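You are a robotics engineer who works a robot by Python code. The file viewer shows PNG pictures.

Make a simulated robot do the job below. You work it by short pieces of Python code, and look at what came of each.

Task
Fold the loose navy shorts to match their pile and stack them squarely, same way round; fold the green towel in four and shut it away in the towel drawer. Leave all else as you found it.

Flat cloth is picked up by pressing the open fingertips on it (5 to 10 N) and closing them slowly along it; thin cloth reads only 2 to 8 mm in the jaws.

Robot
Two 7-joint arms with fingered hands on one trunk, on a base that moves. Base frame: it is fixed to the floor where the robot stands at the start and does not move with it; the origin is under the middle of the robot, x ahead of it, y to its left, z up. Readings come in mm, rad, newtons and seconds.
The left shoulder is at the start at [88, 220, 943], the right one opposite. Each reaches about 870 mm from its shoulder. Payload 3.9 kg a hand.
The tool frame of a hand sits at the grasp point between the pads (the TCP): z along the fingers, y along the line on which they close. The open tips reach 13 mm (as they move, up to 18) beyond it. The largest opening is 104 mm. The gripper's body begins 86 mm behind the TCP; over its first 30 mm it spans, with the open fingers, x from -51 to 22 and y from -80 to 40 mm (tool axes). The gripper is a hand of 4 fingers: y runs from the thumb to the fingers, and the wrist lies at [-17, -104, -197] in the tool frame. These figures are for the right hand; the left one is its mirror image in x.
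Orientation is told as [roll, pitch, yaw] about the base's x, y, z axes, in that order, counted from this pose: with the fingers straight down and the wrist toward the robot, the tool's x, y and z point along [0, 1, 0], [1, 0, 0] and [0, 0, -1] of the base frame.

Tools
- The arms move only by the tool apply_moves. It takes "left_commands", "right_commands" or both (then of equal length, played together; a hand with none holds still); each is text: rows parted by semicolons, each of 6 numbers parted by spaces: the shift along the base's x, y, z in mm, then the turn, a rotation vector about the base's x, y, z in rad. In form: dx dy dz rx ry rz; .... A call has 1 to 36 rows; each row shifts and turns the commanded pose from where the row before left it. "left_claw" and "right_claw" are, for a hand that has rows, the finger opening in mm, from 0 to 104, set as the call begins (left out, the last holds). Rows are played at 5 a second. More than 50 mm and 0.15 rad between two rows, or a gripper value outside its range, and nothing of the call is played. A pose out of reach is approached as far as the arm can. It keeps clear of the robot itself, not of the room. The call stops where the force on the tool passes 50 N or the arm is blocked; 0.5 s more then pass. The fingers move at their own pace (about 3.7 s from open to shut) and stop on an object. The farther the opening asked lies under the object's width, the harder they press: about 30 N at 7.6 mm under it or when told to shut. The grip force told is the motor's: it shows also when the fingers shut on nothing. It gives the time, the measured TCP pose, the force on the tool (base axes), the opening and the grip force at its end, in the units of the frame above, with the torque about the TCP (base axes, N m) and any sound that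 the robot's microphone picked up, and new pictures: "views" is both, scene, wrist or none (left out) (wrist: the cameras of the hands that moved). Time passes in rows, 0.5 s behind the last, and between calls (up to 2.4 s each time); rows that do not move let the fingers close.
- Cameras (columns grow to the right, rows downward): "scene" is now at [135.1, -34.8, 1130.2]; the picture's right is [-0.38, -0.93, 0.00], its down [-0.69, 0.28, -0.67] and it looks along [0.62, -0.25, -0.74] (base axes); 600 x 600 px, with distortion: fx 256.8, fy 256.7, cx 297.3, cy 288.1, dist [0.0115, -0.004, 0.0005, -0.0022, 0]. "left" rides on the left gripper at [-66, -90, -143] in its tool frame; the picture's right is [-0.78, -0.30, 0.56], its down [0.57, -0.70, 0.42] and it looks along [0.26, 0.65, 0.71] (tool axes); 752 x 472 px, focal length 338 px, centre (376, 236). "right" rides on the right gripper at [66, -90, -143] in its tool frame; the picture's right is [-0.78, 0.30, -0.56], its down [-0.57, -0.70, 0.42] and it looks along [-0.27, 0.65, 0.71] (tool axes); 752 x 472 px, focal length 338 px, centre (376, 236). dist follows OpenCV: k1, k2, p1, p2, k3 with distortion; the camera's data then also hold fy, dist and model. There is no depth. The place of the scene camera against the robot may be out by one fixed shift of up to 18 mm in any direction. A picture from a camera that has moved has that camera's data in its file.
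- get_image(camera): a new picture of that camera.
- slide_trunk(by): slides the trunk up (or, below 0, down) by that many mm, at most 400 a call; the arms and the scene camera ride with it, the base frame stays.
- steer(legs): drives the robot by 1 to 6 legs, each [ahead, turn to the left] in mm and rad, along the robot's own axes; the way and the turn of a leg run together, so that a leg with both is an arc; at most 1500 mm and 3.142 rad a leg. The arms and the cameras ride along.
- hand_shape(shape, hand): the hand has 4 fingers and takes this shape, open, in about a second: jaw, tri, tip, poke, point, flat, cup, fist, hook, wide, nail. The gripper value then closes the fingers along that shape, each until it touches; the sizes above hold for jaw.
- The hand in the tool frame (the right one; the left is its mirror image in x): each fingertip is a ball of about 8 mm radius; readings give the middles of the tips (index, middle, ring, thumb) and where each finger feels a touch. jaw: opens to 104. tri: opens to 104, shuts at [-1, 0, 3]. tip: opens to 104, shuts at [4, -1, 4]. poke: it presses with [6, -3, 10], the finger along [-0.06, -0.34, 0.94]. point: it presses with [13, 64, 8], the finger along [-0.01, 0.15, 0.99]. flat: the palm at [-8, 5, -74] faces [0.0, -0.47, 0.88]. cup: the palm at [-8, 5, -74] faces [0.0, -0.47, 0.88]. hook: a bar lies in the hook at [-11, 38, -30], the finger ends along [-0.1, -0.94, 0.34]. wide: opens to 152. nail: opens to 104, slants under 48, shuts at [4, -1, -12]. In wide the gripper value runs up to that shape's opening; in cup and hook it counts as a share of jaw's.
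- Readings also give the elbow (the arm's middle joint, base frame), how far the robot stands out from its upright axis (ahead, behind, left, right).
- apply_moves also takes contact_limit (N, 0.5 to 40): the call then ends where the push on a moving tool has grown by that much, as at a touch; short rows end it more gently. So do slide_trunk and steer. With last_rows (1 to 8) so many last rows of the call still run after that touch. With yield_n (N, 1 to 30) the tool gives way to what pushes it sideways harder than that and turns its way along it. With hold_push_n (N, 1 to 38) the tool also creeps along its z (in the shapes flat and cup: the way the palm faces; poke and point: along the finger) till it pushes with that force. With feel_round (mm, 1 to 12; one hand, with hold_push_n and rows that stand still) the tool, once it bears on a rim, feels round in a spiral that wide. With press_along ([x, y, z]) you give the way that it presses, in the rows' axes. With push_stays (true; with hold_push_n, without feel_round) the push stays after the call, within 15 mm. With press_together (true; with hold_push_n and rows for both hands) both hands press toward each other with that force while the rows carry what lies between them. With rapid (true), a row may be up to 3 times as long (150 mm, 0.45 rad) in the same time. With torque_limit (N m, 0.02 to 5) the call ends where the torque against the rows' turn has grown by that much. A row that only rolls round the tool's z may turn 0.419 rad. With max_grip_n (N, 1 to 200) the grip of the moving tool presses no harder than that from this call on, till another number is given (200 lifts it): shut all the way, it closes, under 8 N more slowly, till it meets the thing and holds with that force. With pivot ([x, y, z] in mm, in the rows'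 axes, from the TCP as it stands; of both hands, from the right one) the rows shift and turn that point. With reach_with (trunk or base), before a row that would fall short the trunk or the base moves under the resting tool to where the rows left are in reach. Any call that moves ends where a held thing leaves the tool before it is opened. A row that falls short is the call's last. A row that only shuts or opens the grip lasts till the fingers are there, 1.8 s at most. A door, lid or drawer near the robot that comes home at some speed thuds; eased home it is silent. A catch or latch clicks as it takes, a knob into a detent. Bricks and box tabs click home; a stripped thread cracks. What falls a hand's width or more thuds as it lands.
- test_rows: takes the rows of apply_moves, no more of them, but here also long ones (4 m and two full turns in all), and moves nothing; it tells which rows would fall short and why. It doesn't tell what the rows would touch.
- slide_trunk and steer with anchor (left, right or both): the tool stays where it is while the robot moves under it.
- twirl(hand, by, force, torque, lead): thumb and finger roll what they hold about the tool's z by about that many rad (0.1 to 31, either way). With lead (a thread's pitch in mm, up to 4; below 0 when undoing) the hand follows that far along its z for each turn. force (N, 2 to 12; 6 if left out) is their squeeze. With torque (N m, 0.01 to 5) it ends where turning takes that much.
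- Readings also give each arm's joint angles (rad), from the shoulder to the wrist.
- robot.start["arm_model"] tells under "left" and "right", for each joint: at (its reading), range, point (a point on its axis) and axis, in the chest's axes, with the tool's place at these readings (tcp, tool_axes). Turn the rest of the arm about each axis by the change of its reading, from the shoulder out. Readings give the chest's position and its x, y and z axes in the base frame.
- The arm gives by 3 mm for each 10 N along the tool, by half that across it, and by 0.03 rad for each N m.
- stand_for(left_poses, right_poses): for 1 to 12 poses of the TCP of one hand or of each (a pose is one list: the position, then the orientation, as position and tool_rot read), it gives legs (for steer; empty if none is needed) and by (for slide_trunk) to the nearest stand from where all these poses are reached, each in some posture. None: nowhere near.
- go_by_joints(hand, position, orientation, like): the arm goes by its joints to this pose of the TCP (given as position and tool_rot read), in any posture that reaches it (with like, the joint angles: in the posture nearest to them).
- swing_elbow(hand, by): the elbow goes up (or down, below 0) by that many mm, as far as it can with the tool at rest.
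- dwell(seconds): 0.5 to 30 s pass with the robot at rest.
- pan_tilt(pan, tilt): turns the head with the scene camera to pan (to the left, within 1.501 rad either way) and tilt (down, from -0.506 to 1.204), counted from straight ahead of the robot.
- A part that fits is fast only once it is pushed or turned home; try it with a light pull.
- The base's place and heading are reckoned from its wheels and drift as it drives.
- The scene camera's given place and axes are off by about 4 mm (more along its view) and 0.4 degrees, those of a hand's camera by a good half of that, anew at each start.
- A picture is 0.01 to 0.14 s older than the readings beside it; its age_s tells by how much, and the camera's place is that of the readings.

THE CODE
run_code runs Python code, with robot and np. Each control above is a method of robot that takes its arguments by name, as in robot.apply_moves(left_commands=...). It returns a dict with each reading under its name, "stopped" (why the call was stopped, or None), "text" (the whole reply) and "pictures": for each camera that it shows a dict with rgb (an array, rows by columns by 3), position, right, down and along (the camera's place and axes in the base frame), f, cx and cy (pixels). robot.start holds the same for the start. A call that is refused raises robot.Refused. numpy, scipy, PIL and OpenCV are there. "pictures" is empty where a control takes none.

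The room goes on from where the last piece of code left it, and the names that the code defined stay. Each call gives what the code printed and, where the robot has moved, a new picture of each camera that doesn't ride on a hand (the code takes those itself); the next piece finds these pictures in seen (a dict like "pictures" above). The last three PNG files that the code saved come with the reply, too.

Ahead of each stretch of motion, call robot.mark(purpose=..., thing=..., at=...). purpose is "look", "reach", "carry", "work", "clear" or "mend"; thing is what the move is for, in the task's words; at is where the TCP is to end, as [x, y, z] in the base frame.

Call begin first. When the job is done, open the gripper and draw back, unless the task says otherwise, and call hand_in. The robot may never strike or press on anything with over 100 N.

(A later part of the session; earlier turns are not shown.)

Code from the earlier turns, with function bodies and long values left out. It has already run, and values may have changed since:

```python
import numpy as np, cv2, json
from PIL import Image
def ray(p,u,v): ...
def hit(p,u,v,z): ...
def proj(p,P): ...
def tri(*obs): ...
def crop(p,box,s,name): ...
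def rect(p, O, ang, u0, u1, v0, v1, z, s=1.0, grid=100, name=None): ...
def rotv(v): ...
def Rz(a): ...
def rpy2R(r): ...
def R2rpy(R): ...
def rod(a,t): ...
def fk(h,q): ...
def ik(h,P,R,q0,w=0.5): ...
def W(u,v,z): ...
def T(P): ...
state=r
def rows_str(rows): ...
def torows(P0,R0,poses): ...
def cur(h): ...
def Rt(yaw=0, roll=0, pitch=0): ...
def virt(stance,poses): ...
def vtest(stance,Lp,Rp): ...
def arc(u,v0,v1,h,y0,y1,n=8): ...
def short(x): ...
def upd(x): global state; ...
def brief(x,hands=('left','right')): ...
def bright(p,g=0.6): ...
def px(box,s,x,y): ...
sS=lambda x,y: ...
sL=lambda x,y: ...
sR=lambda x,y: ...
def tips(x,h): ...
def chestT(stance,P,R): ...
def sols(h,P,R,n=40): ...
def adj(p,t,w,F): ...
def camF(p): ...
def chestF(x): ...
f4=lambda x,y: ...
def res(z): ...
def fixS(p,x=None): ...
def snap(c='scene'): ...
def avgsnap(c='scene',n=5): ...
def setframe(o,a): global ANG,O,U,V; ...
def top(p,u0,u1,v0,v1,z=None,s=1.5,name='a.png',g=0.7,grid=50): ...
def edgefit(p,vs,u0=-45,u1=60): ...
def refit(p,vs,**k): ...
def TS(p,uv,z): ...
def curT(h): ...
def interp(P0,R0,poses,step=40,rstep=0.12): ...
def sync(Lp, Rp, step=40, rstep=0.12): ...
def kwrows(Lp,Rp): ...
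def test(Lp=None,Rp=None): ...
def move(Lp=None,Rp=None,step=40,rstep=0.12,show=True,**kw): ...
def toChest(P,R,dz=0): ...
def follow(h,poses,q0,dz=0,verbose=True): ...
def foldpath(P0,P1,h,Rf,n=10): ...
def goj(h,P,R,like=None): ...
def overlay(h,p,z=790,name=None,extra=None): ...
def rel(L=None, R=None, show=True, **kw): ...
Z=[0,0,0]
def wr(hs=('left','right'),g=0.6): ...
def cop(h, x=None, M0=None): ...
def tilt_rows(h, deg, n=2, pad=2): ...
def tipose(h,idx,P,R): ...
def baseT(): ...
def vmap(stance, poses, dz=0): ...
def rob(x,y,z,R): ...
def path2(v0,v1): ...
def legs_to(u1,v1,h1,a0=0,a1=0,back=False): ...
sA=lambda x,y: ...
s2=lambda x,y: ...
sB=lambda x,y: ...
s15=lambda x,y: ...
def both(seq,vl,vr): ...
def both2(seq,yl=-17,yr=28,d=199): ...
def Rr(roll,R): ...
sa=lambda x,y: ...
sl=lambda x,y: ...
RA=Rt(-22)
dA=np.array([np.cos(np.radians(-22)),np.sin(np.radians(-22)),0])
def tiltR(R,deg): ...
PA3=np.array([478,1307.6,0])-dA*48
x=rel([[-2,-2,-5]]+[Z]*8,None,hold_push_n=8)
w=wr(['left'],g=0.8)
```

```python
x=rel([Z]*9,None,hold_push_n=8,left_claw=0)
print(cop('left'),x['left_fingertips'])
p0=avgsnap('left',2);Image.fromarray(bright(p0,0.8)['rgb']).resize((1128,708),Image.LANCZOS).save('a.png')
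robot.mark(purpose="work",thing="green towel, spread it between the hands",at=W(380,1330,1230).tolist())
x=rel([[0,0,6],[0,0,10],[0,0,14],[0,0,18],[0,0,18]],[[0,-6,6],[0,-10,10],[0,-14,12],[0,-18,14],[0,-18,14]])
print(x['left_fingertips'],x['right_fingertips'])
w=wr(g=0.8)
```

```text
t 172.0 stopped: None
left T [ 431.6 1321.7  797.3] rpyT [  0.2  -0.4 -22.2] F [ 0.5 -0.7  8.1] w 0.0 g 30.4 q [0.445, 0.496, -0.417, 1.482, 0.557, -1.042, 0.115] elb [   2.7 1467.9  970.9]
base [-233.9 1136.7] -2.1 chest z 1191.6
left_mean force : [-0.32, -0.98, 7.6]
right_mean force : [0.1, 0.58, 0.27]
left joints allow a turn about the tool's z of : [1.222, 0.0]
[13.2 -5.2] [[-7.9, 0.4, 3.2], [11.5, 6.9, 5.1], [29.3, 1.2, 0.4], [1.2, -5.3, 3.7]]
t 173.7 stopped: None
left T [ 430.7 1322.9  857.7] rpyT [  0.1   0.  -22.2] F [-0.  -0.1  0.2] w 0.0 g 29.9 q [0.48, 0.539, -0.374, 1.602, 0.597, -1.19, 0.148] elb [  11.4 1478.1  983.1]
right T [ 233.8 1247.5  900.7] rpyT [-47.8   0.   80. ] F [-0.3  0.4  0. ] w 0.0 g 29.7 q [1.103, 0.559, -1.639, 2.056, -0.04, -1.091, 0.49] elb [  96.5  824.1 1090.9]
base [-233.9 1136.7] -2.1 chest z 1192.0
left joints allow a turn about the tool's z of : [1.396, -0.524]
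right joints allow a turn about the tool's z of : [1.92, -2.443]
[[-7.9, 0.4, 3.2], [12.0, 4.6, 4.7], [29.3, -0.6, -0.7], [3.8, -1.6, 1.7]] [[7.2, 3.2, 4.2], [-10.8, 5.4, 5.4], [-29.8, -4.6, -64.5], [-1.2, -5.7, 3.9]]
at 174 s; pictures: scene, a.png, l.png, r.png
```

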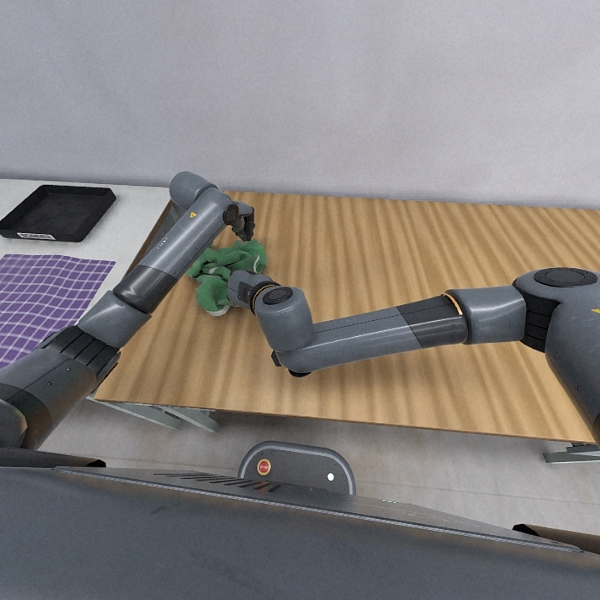

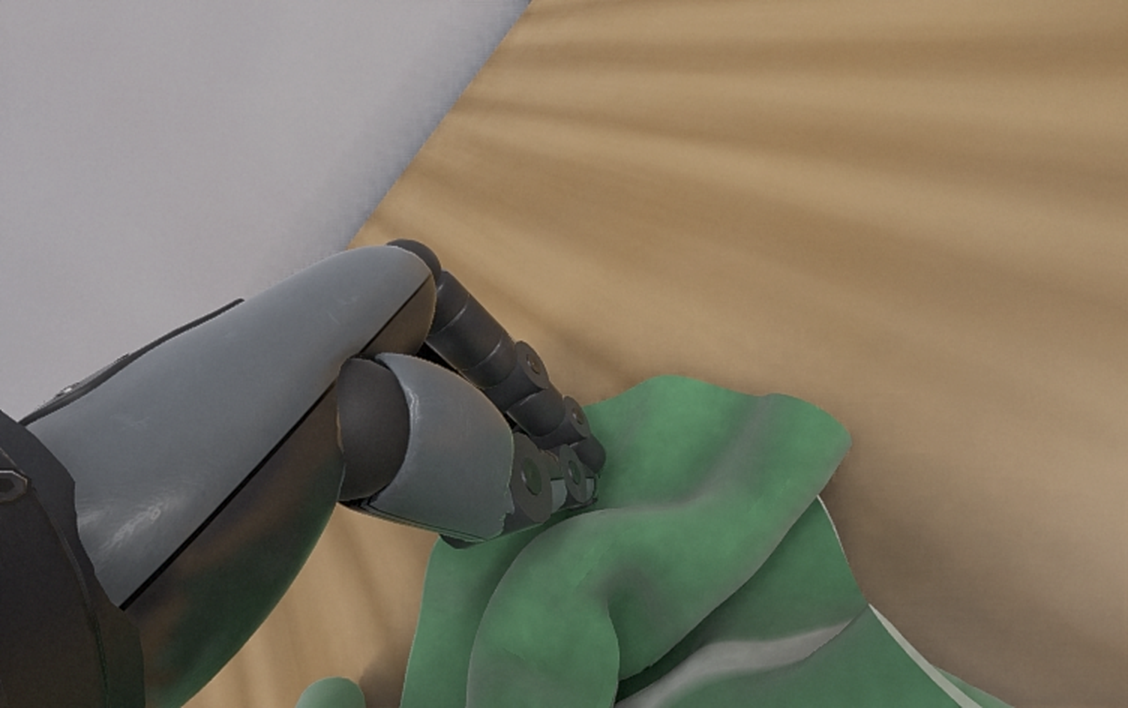

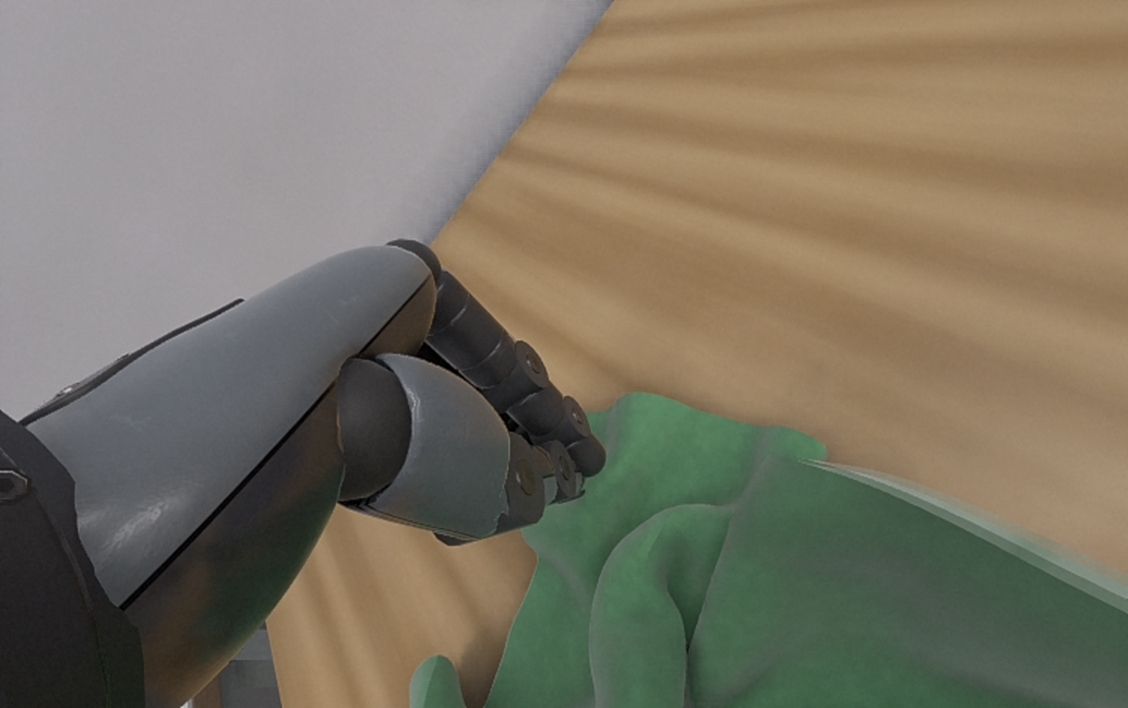

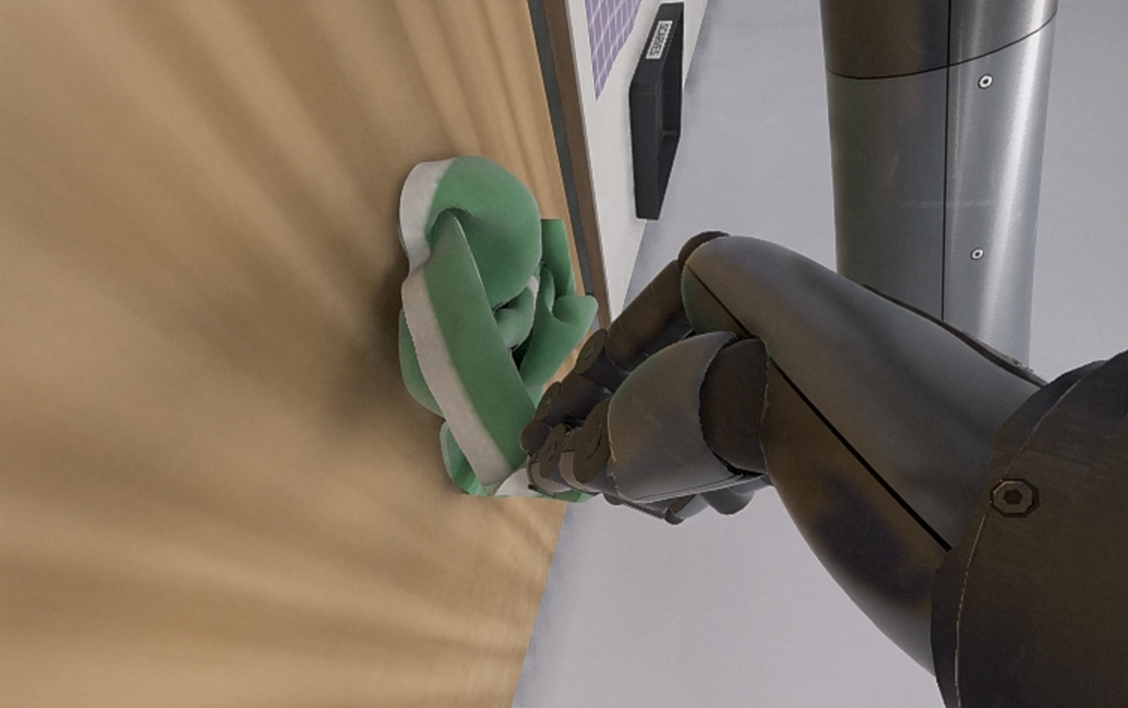

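```python
L8=avgsnap('left',6);S8=avgsnap('scene',8)
a=top(L8,330,510,1230,1410,z=792,s=4.5,name=None,g=0.9);b=top(S8,330,510,1230,1410,z=792,s=4.5,name=None,g=0.9);Image.fromarray(np.hstack([a,b])).save('a.png')
crop(S8,(200,200,300,310),9,'b.png');
```

```text
at 175 s; pictures: a.png, b.png
```

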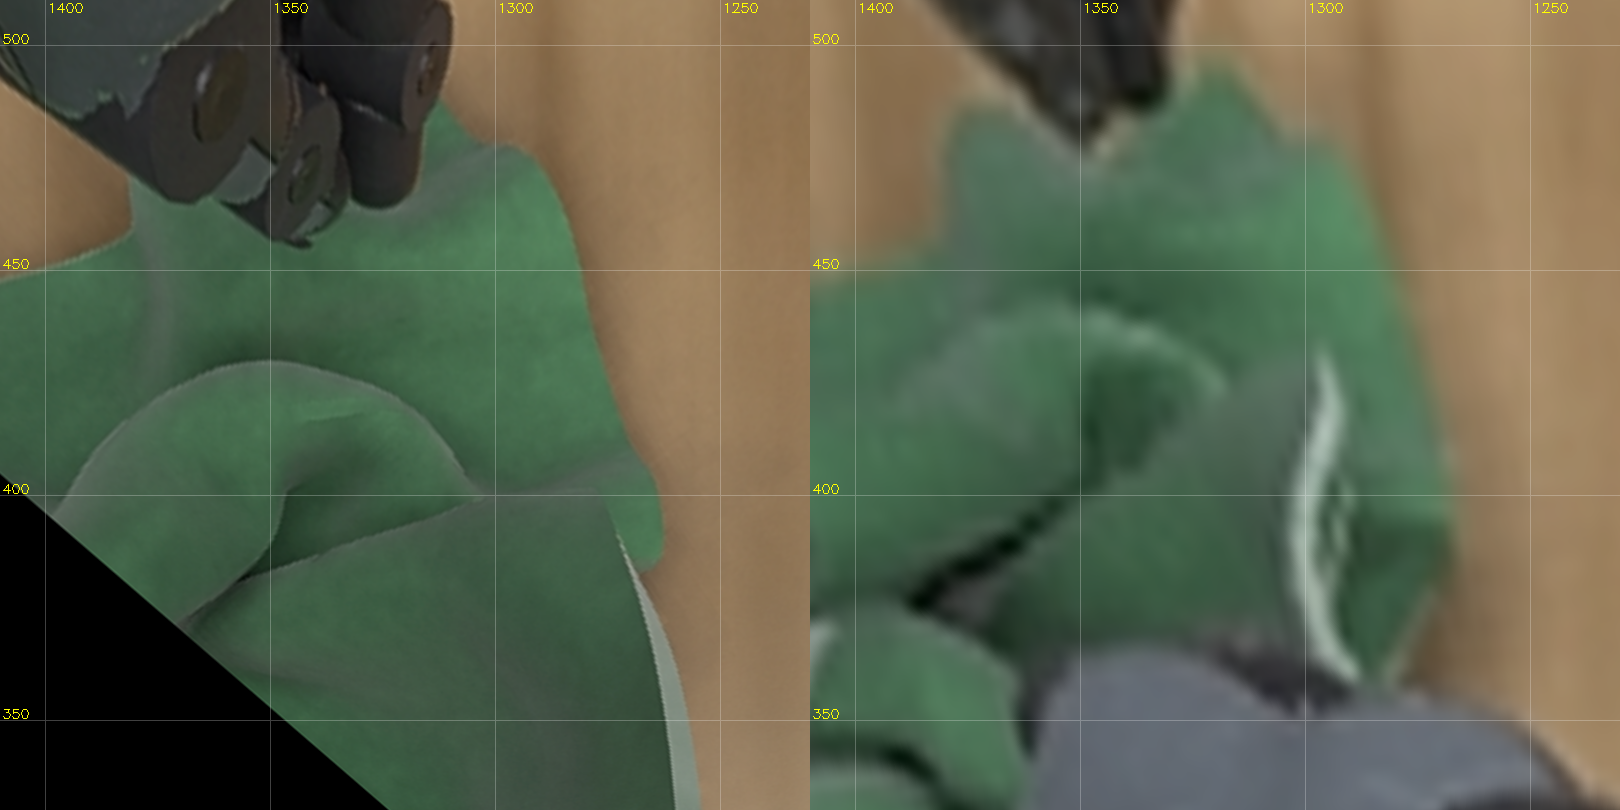

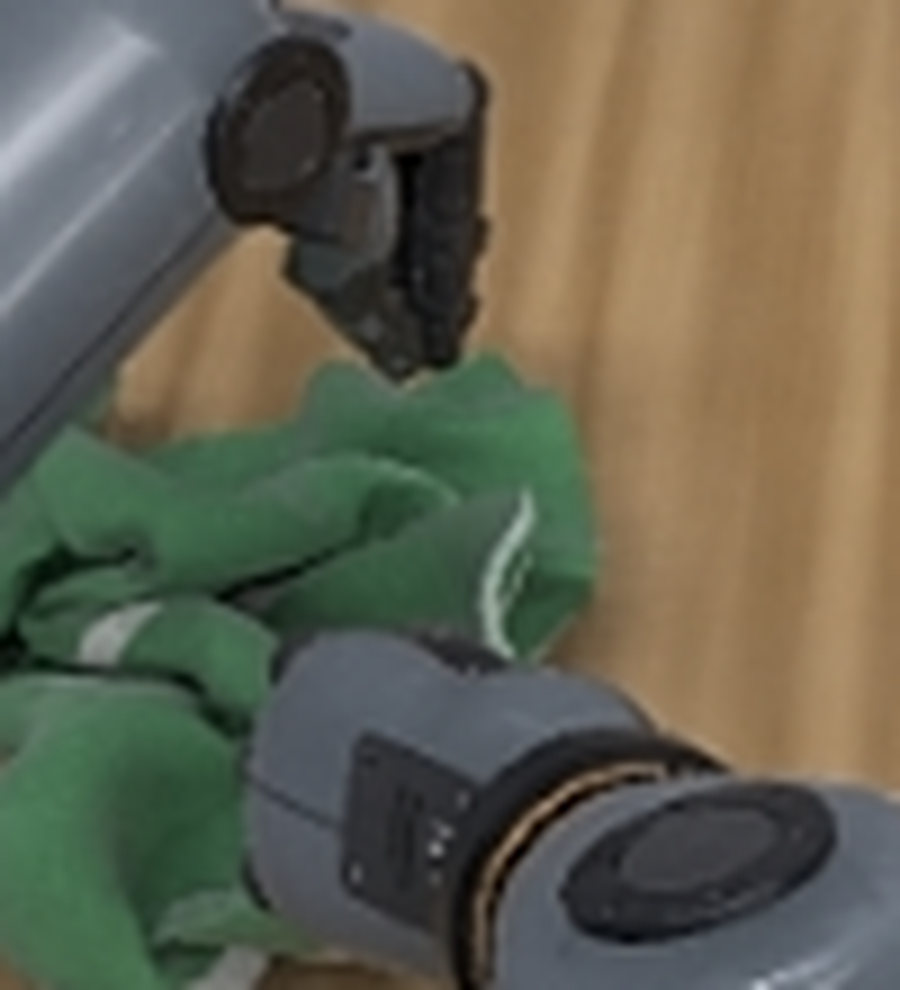

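```python
robot.mark(purpose="work",thing="green towel, lift it by one corner",at=W(340,1080,1270).tolist())
LP=[([420,1390,930],Rt(-12,-20)),([370,1420,980],Rt(0,-40)),([340,1400,980],Rt(0,-50))]
RP=[([260,1170,1000],Rz(np.radians(-5))@Rt(90,0,-35)),([310,1100,1140],Rt(90,0,-22)),([340,1080,1270],Rt(90,0,-12))]
if not short(test(LP,RP)):
    x=move(LP,RP,step=28,left_claw=50)
    w=wr(g=0.8);S=avgsnap();crop(S,(180,20,460,340),3.5,'a.png')
```

```text
test: ok
t 178.6 stopped: None
left T [ 340.4 1400.7  980.1] rpyT [-49.9   0.3   0.3] F [-0.5  0.8  2.2] w 50.3 g 0.0 q [0.15, 0.497, 0.302, 1.951, 1.194, -1.377, 0.478] elb [ -79.3 1499.3  948.9]
right T [ 339.6 1080.6 1269.2] rpyT [-12.3   0.2  89.9] F [-0.4  0.4 -0.8] w 0.0 g 30.0 q [1.803, 1.025, -1.07, 1.524, 2.155, -1.337, -0.649] elb [  64.5  766.5 1331. ]
base [-233.9 1136.7] -2.1 chest z 1191.1
left joints allow a turn about the tool's z of : [1.92, -2.967]
right joints allow a turn about the tool's z of : [3.665, -1.047]
at 180 s; pictures: scene, l.png, r.png, a.png
```

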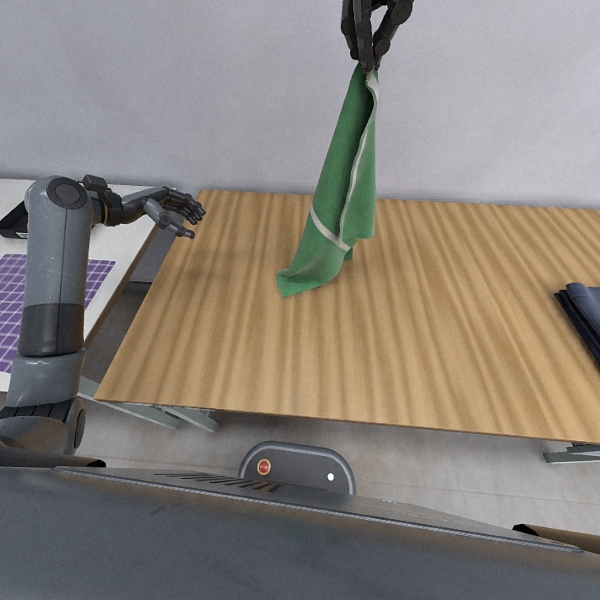

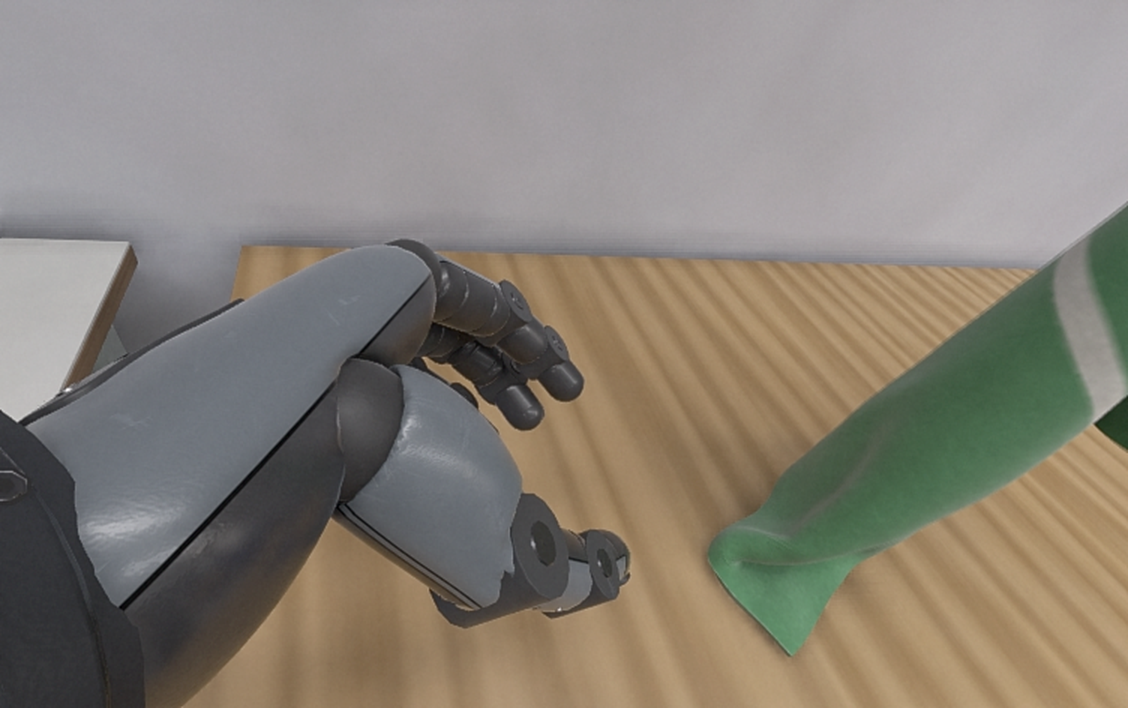

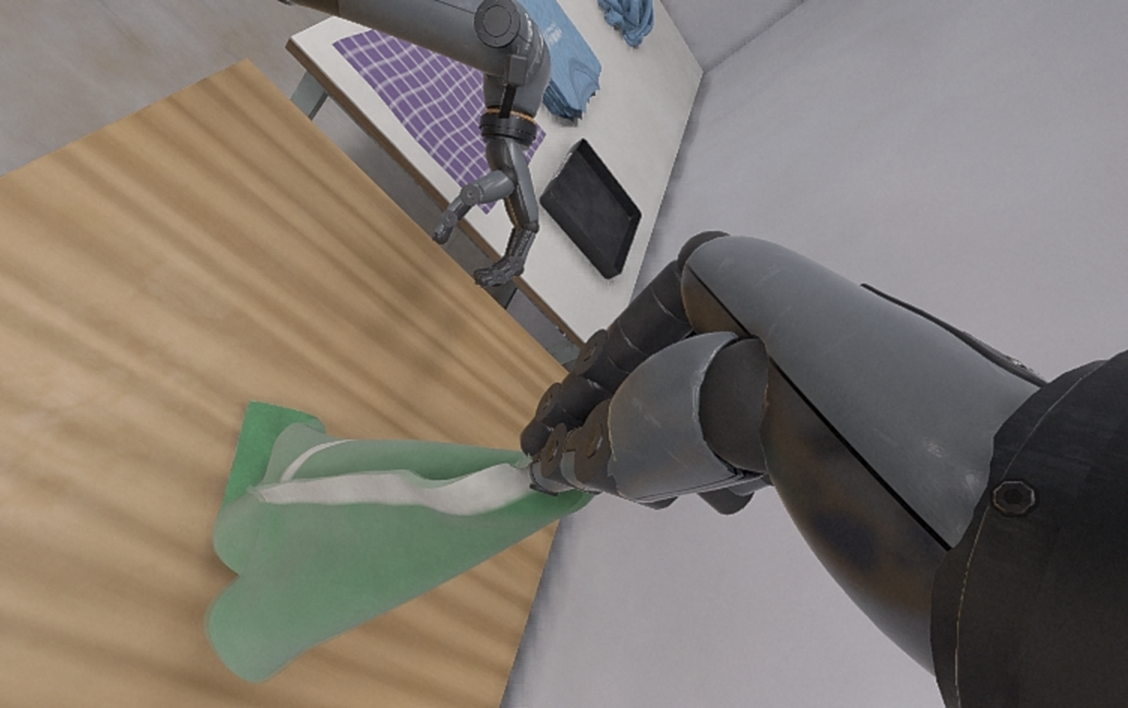

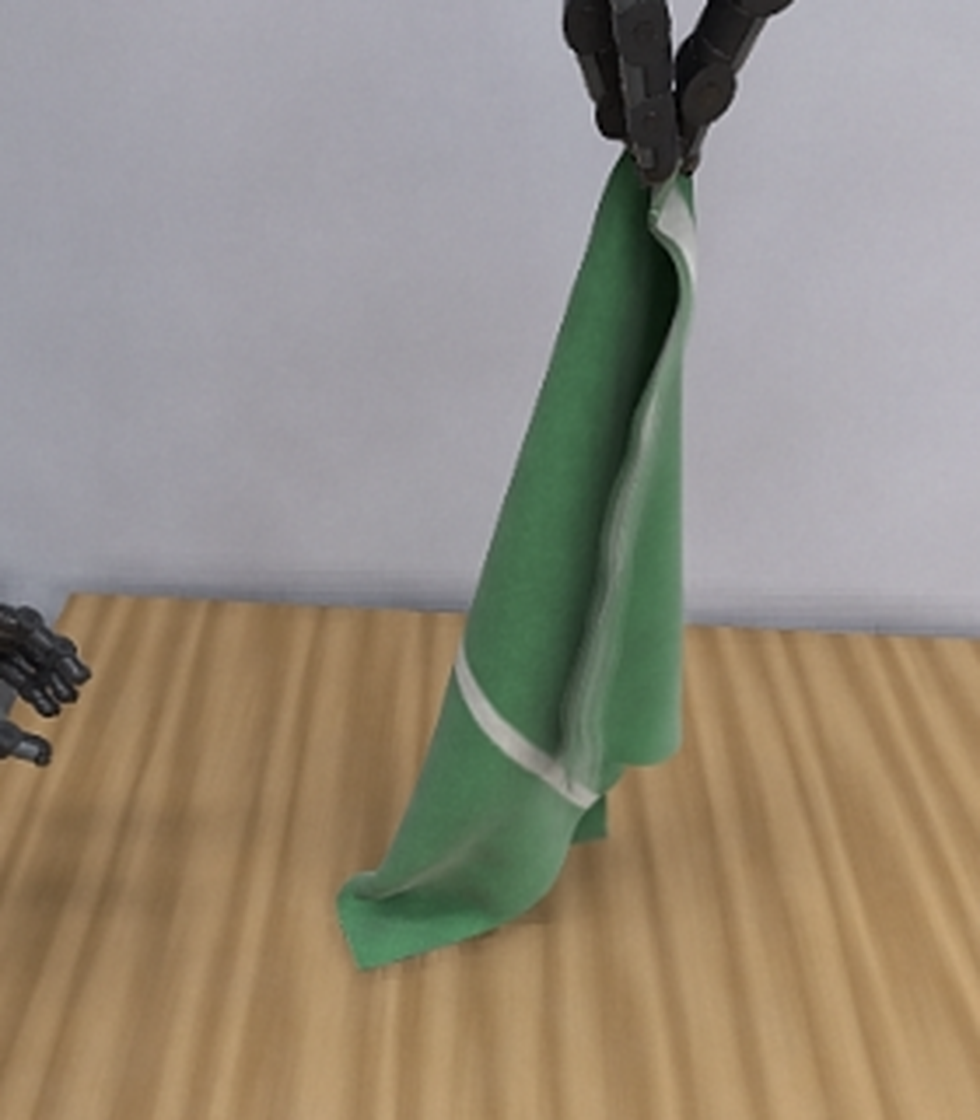

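```python
S9=avgsnap('scene',10);R9=avgsnap('right',8);L9=avgsnap('left',8)
crop(bright(S9,0.8),(265,180,395,310),8,'a.png');crop(bright(R9,0.8),(120,250,410,470),4.5,'r.png');crop(bright(L9,0.8),(450,100,752,460),3,'l.png');
```

```text
at 185 s; pictures: a.png, r.png, l.png
```

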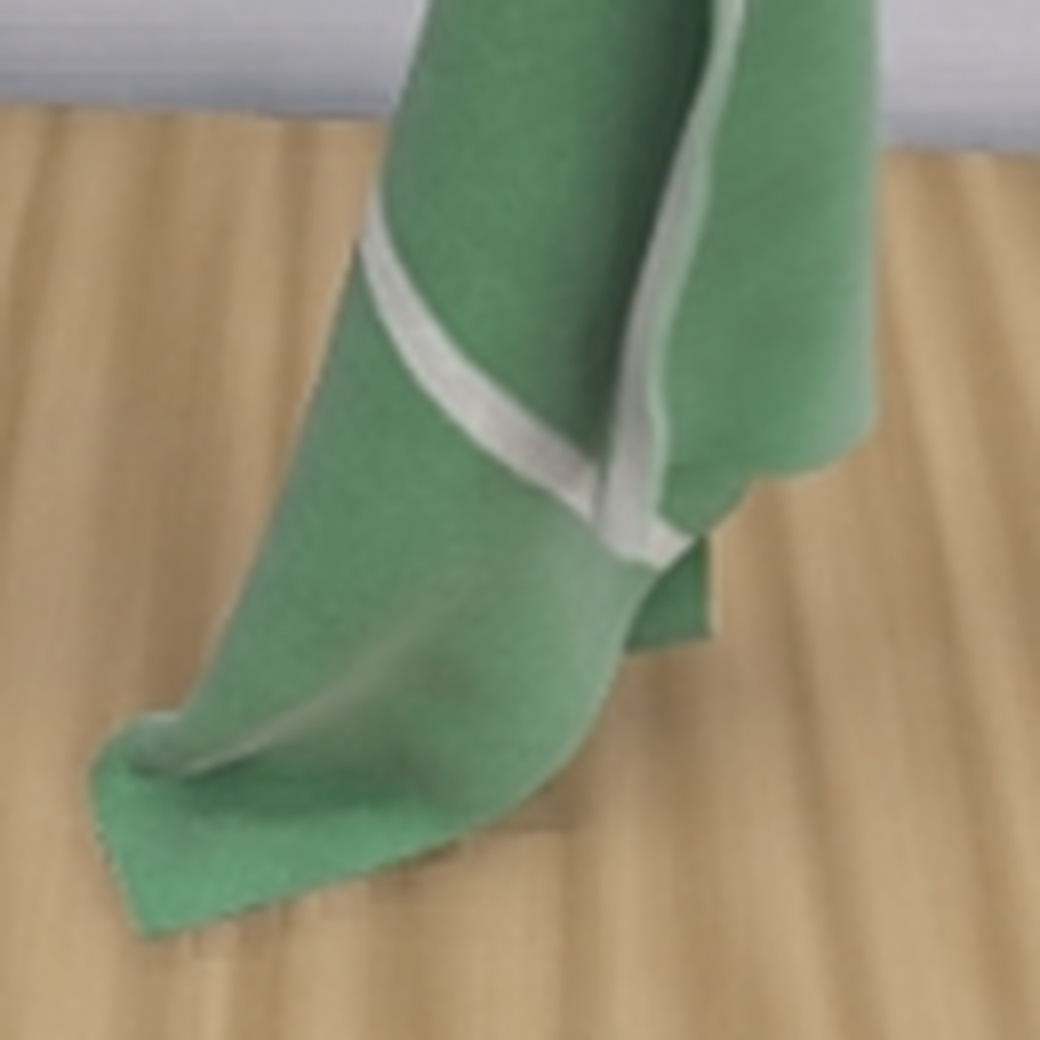

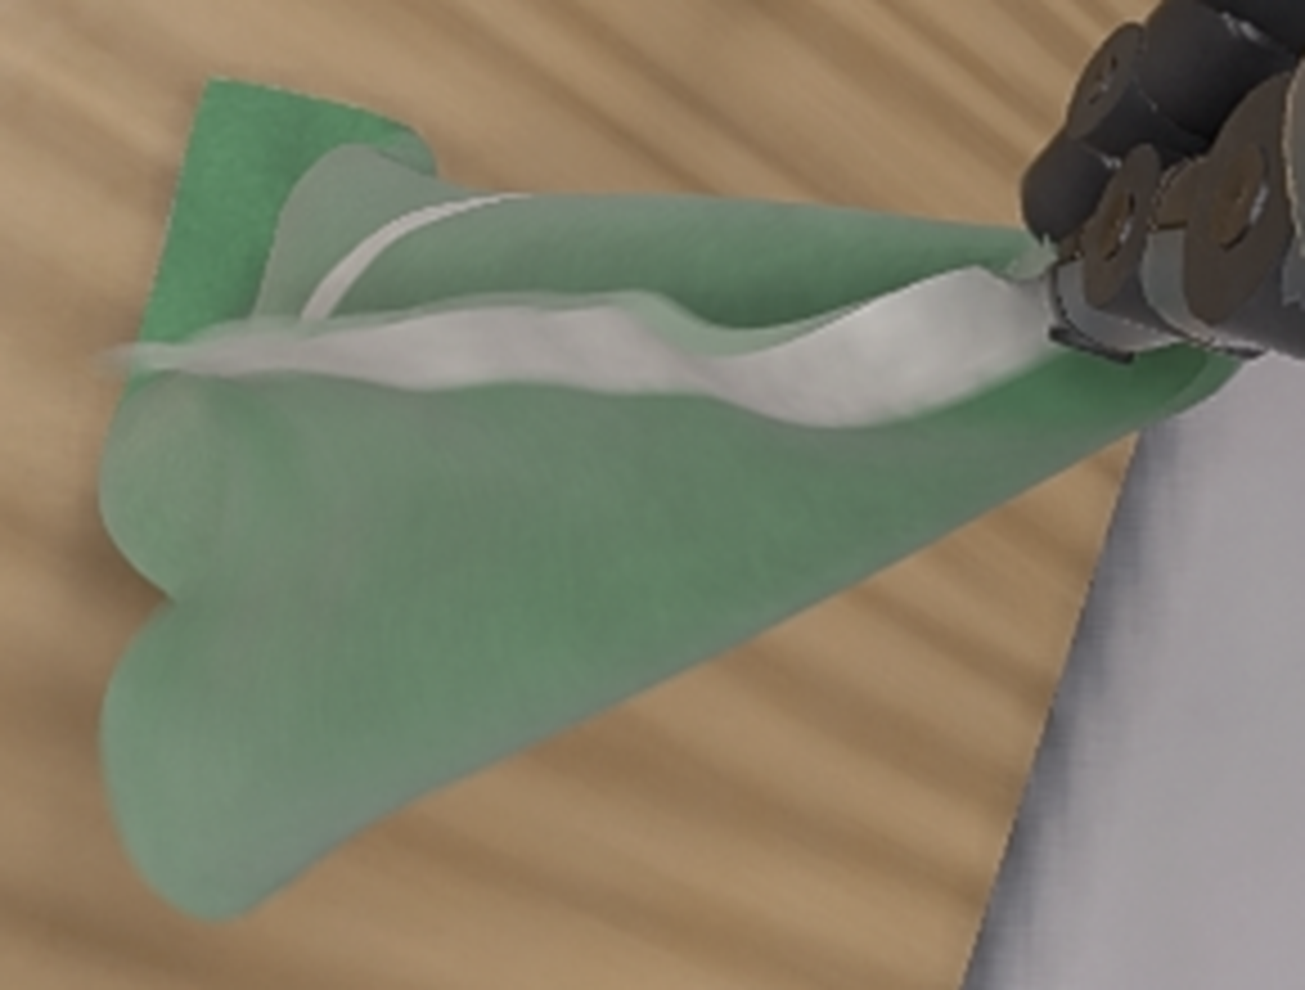

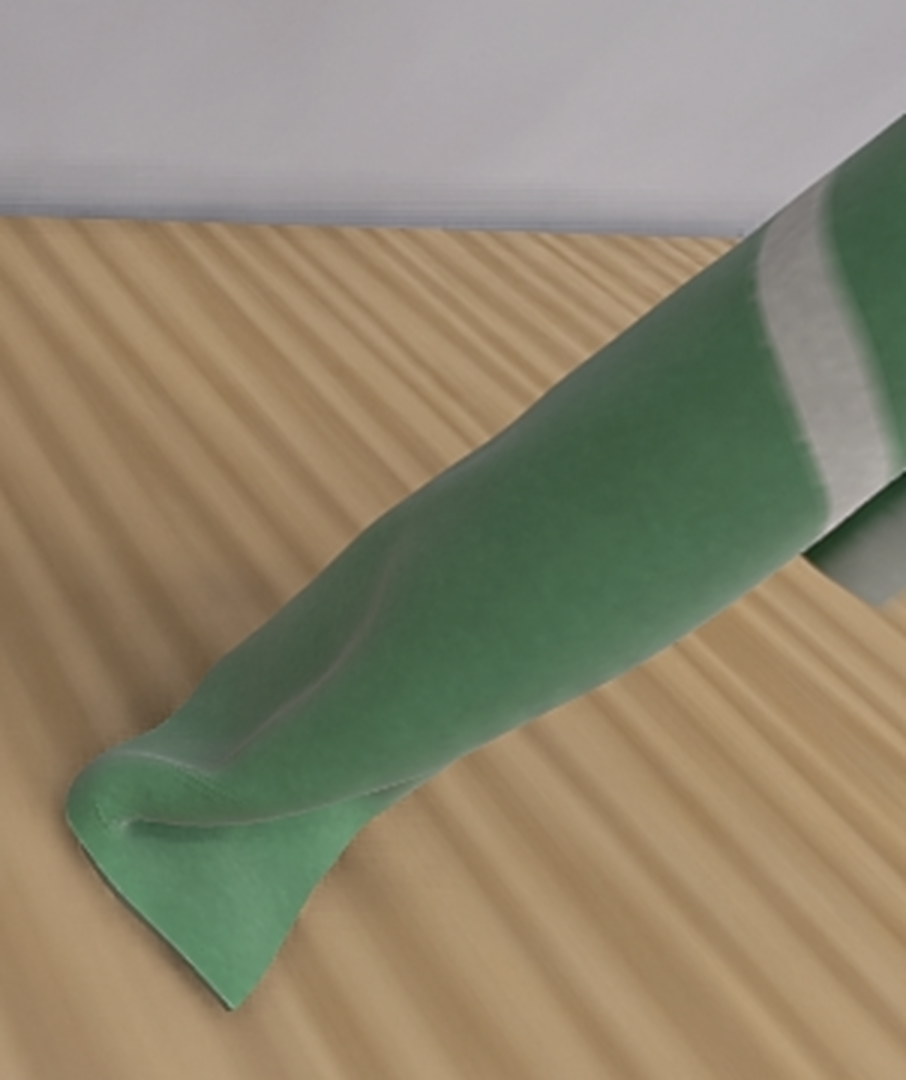

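```python
sa=lambda x,y:px((265,180),8,x,y);sr=lambda x,y:px((120,250),4.5,x,y);sl=lambda x,y:px((450,100),3,x,y)
for nm,obs in(('C',[(S9,*sa(655,570)),(R9,*sr(100,360)),(L9,*sl(878,605))]),('C SL',[(S9,*sa(655,570)),(L9,*sl(878,605))]),('D',[(S9,*sa(148,940)),(R9,*sr(210,77)),(L9,*sl(233,1010))]),('lobe R',[(S9,*sa(870,440)),(R9,*sr(215,915))]),('stripe L',[(S9,*sa(368,215)),(L9,*sl(790,215))])):
    X,e=tri(*obs);print(nm,T(X),np.array(e))
print('A ray',[TS(S9,sa(712,636),z) for z in (790,810,830)])
print('stripe end',[TS(S9,sa(680,552),z) for z in (900,930,960)])
```

```text
C [ 300.  1069.3  965.8] [8.6 8.2 6.2]
C SL [ 306.1 1059.3  959.4] [2.3 2.3]
D [ 283.9 1205.3  788.7] [2.  1.9 0.7]
lobe R [403.  989.  923.2] [5.3 5.3]
stripe L [ 362.9 1144.5 1040.6] [13.3 13.3]
A ray [array([ 436.2, 1007.6,  790. ]), array([ 417.8, 1012.1,  810. ]), array([ 399.4, 1016.6,  830. ])]
stripe end [array([ 369.5, 1040.7,  900. ]), array([ 339.7, 1046.9,  930. ]), array([ 309.8, 1053.1,  960. ])]
at 185 s; pictures: none, as the robot has not moved
```

```python
robot.mark(purpose="reach",thing="green towel, second corner of the banded edge",at=W(335,1085,1025).tolist())
RC=Rz(np.radians(42))@Rt(0,-75);zC=RC[:,2];print(zC)
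LP=[([290,1280,1030],Rz(np.radians(20))@Rt(0,-65)),(np.array([335,1085,1030])-zC*125,RC)]
RP=[([355,1065,1300],Rt(65,8,-8)),([370,1050,1325],Rt(42,15,-5))]
if not short(test(LP+[([335,1085,1030],RC)],RP+RP[-1:])):
    x=move(LP,RP,step=20,rstep=0.07,left_claw=40)
    w=wr(g=0.8);S=avgsnap(n=2);crop(S,(220,0,440,300),4,'a.png')
```

```text
[ 0.6 -0.7 -0.3]
test: ok
t 188.0 stopped: None
left T [ 253.1 1173.9 1061.3] rpyT [-75.4  -0.2  42.2] F [-0.3 -1.3  0.1] w 40.7 g 0.2 q [-0.274, 0.099, -0.702, 2.419, -0.665, -0.878, 1.888] elb [-216.5 1369.   905.9]
right T [ 370.4 1048.4 1324.8] rpyT [  7.9 -14.   41.8] F [-0.3  0.4 -0.7] w 0.0 g 29.8 q [1.883, 1.213, -1.192, 1.613, 2.035, -1.047, 0.19] elb [  24.  732. 1348.]
base [-233.9 1136.7] -2.1 chest z 1190.8
left joints allow a turn about the tool's z of : [5.585, -0.175]
right joints allow a turn about the tool's z of : [2.443, -1.222]
at 190 s; pictures: scene, l.png, r.png, a.png
```

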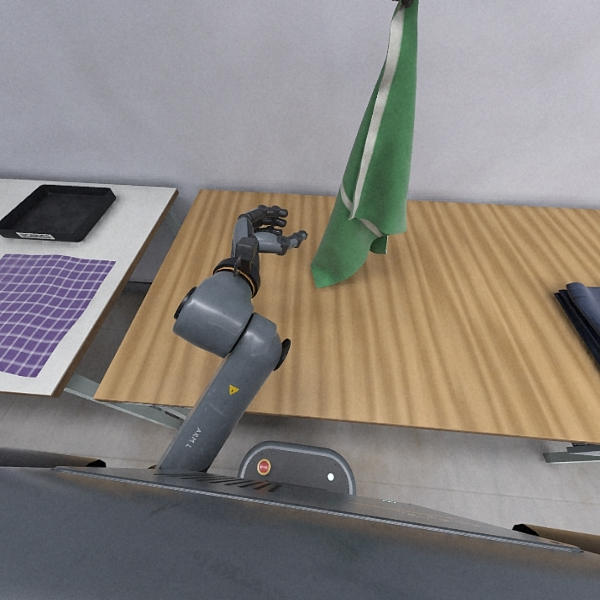

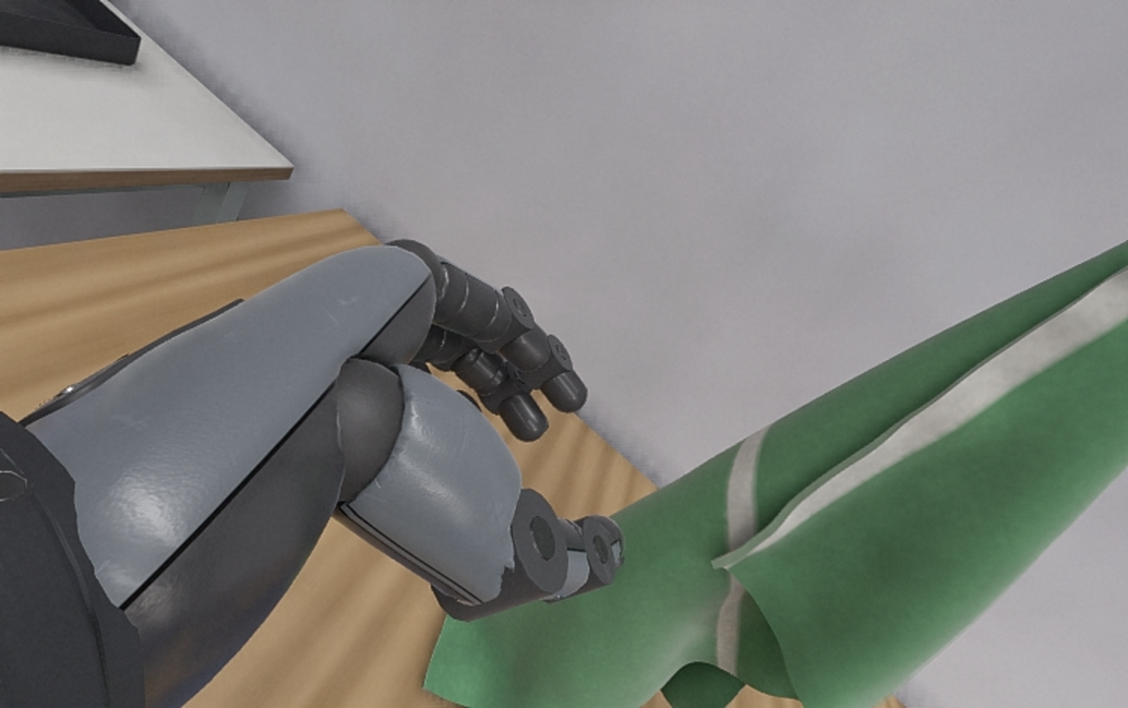

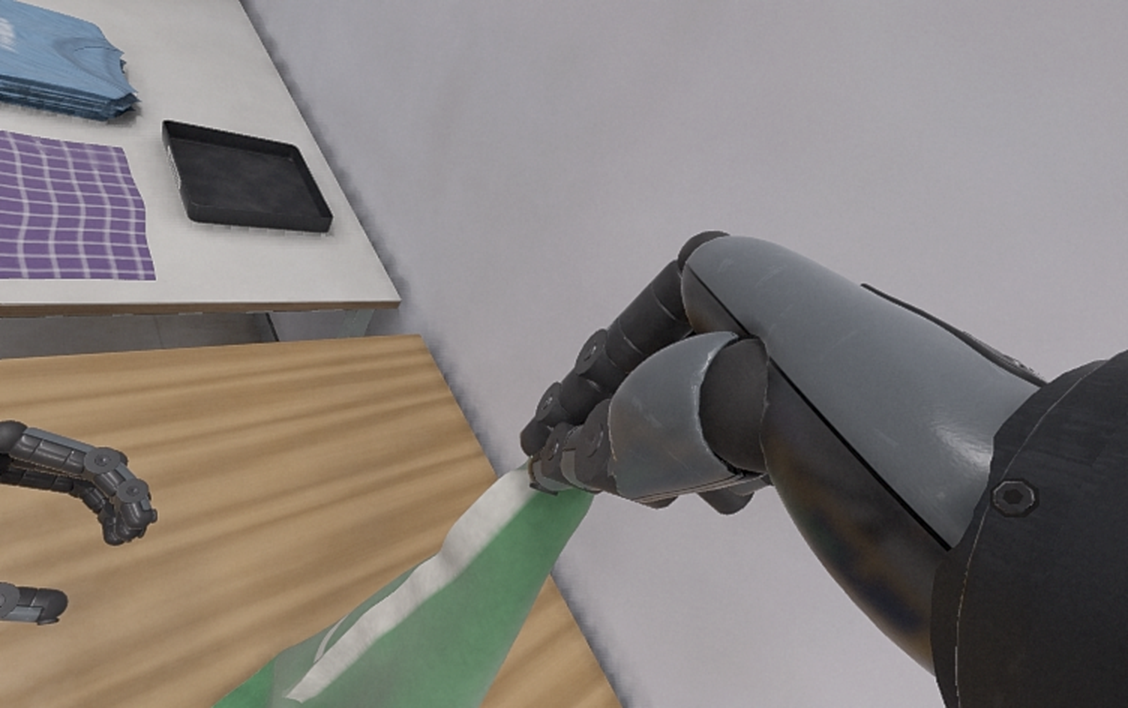

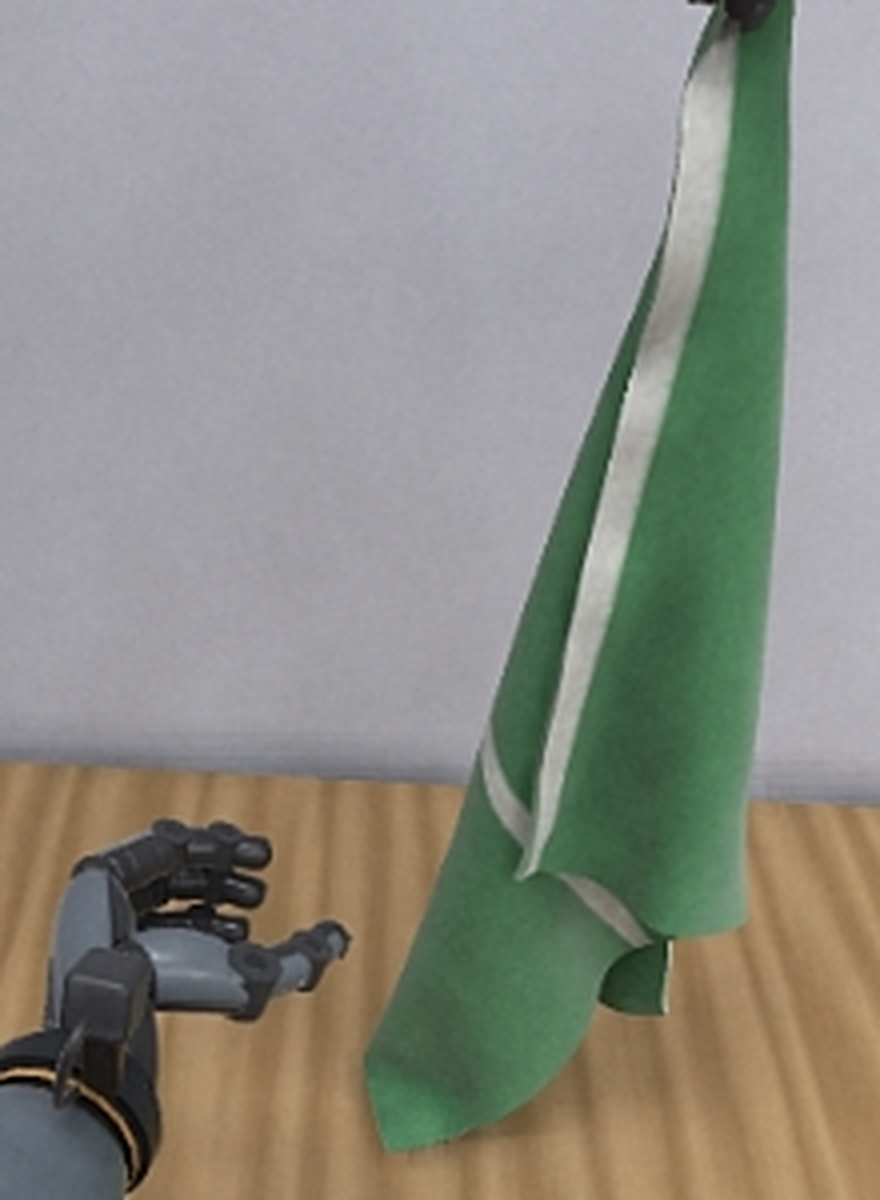

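```python
S10=avgsnap('scene',3);L10=avgsnap('left',3);R10=avgsnap('right',3)
a=crop(S10,(325,170,415,260),8,'a.png');b=crop(L10,(440,292,620,472),4,'a.png');c=crop(R10,(150,352,270,472),6,'a.png')
Image.fromarray(np.hstack([np.array(a),np.array(b),np.array(c)])).save('a.png')
```

```text
at 190 s; pictures: none, as the robot has not moved
```

View /workdir/runs/start0/a.png

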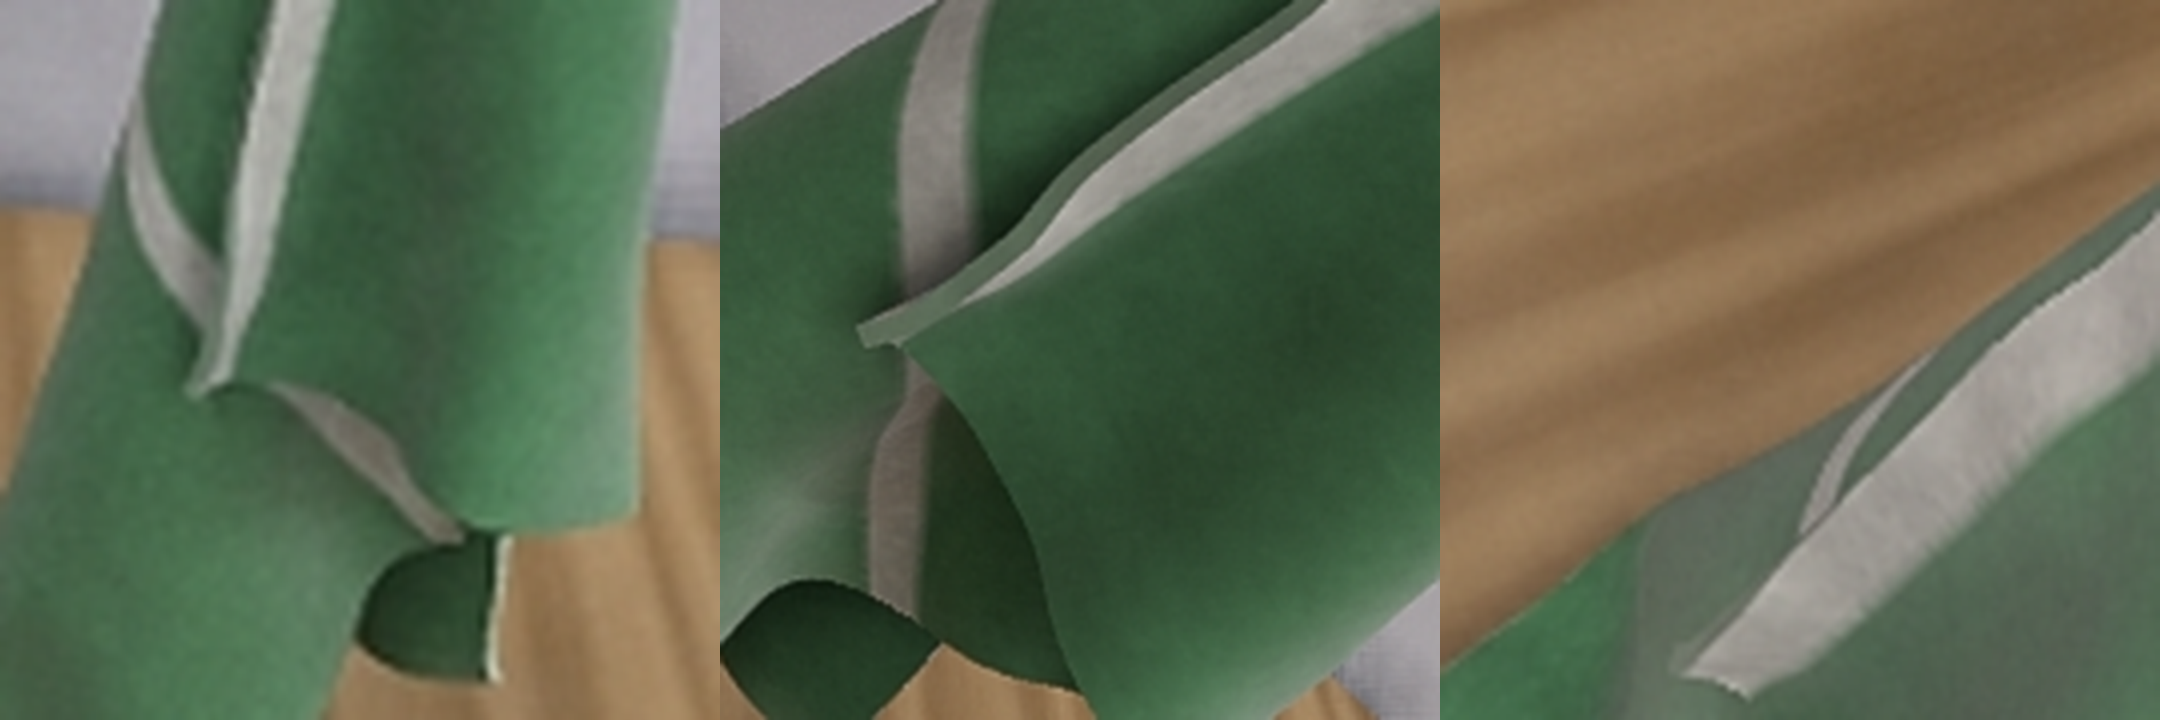

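```python
sa=lambda x,y:px((325,170),8,x,y);sl=lambda x,y:px((440,292),4,x-720,y);sr=lambda x,y:px((150,352),6,x-1440,y)
for nm,obs in(('C',[(S10,*sa(192,393)),(L10,*sl(862,337)),(R10,*sr(1675,668))]),('band inner',[(S10,*sa(228,378)),(L10,*sl(900,342)),(R10,*sr(1748,696))]),('lobe',[(S10,*sa(470,527)),(L10,*sl(1082,693))])):
    X,e=tri(*obs);print(nm,T(X),np.array(e))
# edge curves: match scene points to the left picture's edge by epipolar distance
def matchcurve(pa,pts_a,pb,pts_b):
    pb_=np.array(pts_b,float);tt=np.linspace(0,len(pb_)-1,200);cb=np.stack([np.interp(tt,np.arange(len(pb_)),pb_[:,i]) for i in(0,1)],1)
    for a in pts_a:
        r=[tri((pa,*a),(pb,*b)) for b in cb];i=np.argmin([x[1][0] for x in r]);print('  ',T(r[i][0]),round(r[i][1][0],1))
print('side edge');matchcurve(S10,[sa(265,380),sa(330,395),sa(385,435),sa(425,495)],L10,[sl(900,342),sl(950,400),sl(1000,475),sl(1040,560),sl(1055,640),sl(1082,693)])
print('band edge');matchcurve(S10,[sa(222,320),sa(226,230),sa(250,130),sa(275,5)],L10,[sl(862,337),sl(960,285),sl(1030,230),sl(1080,170),sl(1200,85),sl(1320,0)])
```

```text
C [ 336.6 1063.3 1018.2] [0.7 3.9 3.3]
band inner [ 344.7 1053.6 1018.1] [0.9 4.4 4.1]
lobe [ 307.3  993.2 1006.4] [1. 1.]
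side edge
   [ 353.  1042.9 1010.8] 0.0
   [ 349.4 1025.9 1010. ] 0.1
   [ 331.1 1013.9 1013. ] 0.0
   [ 310.6 1005.5 1011.7] 0.1
band edge
   [ 329.2 1061.7 1047. ] 0.1
   [ 330.3 1065.1 1071.3] 0.1
   [ 337.2 1063.1 1092.7] 0.1
   [ 338.7 1063.1 1121.7] 0.1
at 190 s; pictures: none, as the robot has not moved
```

```python
RC=Rz(np.radians(45))@Rt(0,-80);zC=RC[:,2];PC=np.array([343,1049,1036.])
LP=[(PC-zC*55,RC),(PC,RC)]
if not short(test(LP)):
    x=move(LP[:1],None,step=25,left_claw=32,show=False);x=move(LP[1:],None,step=12)
    print([T(t) for t in tips(state,'left')])
    w=wr(g=0.8);S=avgsnap(n=2);crop(S,(290,150,420,270),7,'a.png')
```

```text
test: ok
t 193.4 stopped: None
left T [ 342.6 1049.3 1036.5] rpyT [-79.7  -0.1  45.1] F [-0.1 -1.1  0.2] w 30.2 g 0.0 q [0.283, 0.154, -0.857, 1.852, -0.855, -1.025, 2.553] elb [ -53.8 1371.3  920.1]
base [-233.9 1136.7] -2.1 chest z 1192.2
left joints allow a turn about the tool's z of : [4.887, -0.524]
[array([ 363.7, 1063.8, 1044.4]), array([ 360.3, 1064.9, 1024.7]), array([ 355.5, 1070.1, 1005.4]), array([ 327.8, 1030.7, 1035.1])]
at 195 s; pictures: scene, l.png, r.png, a.png
```

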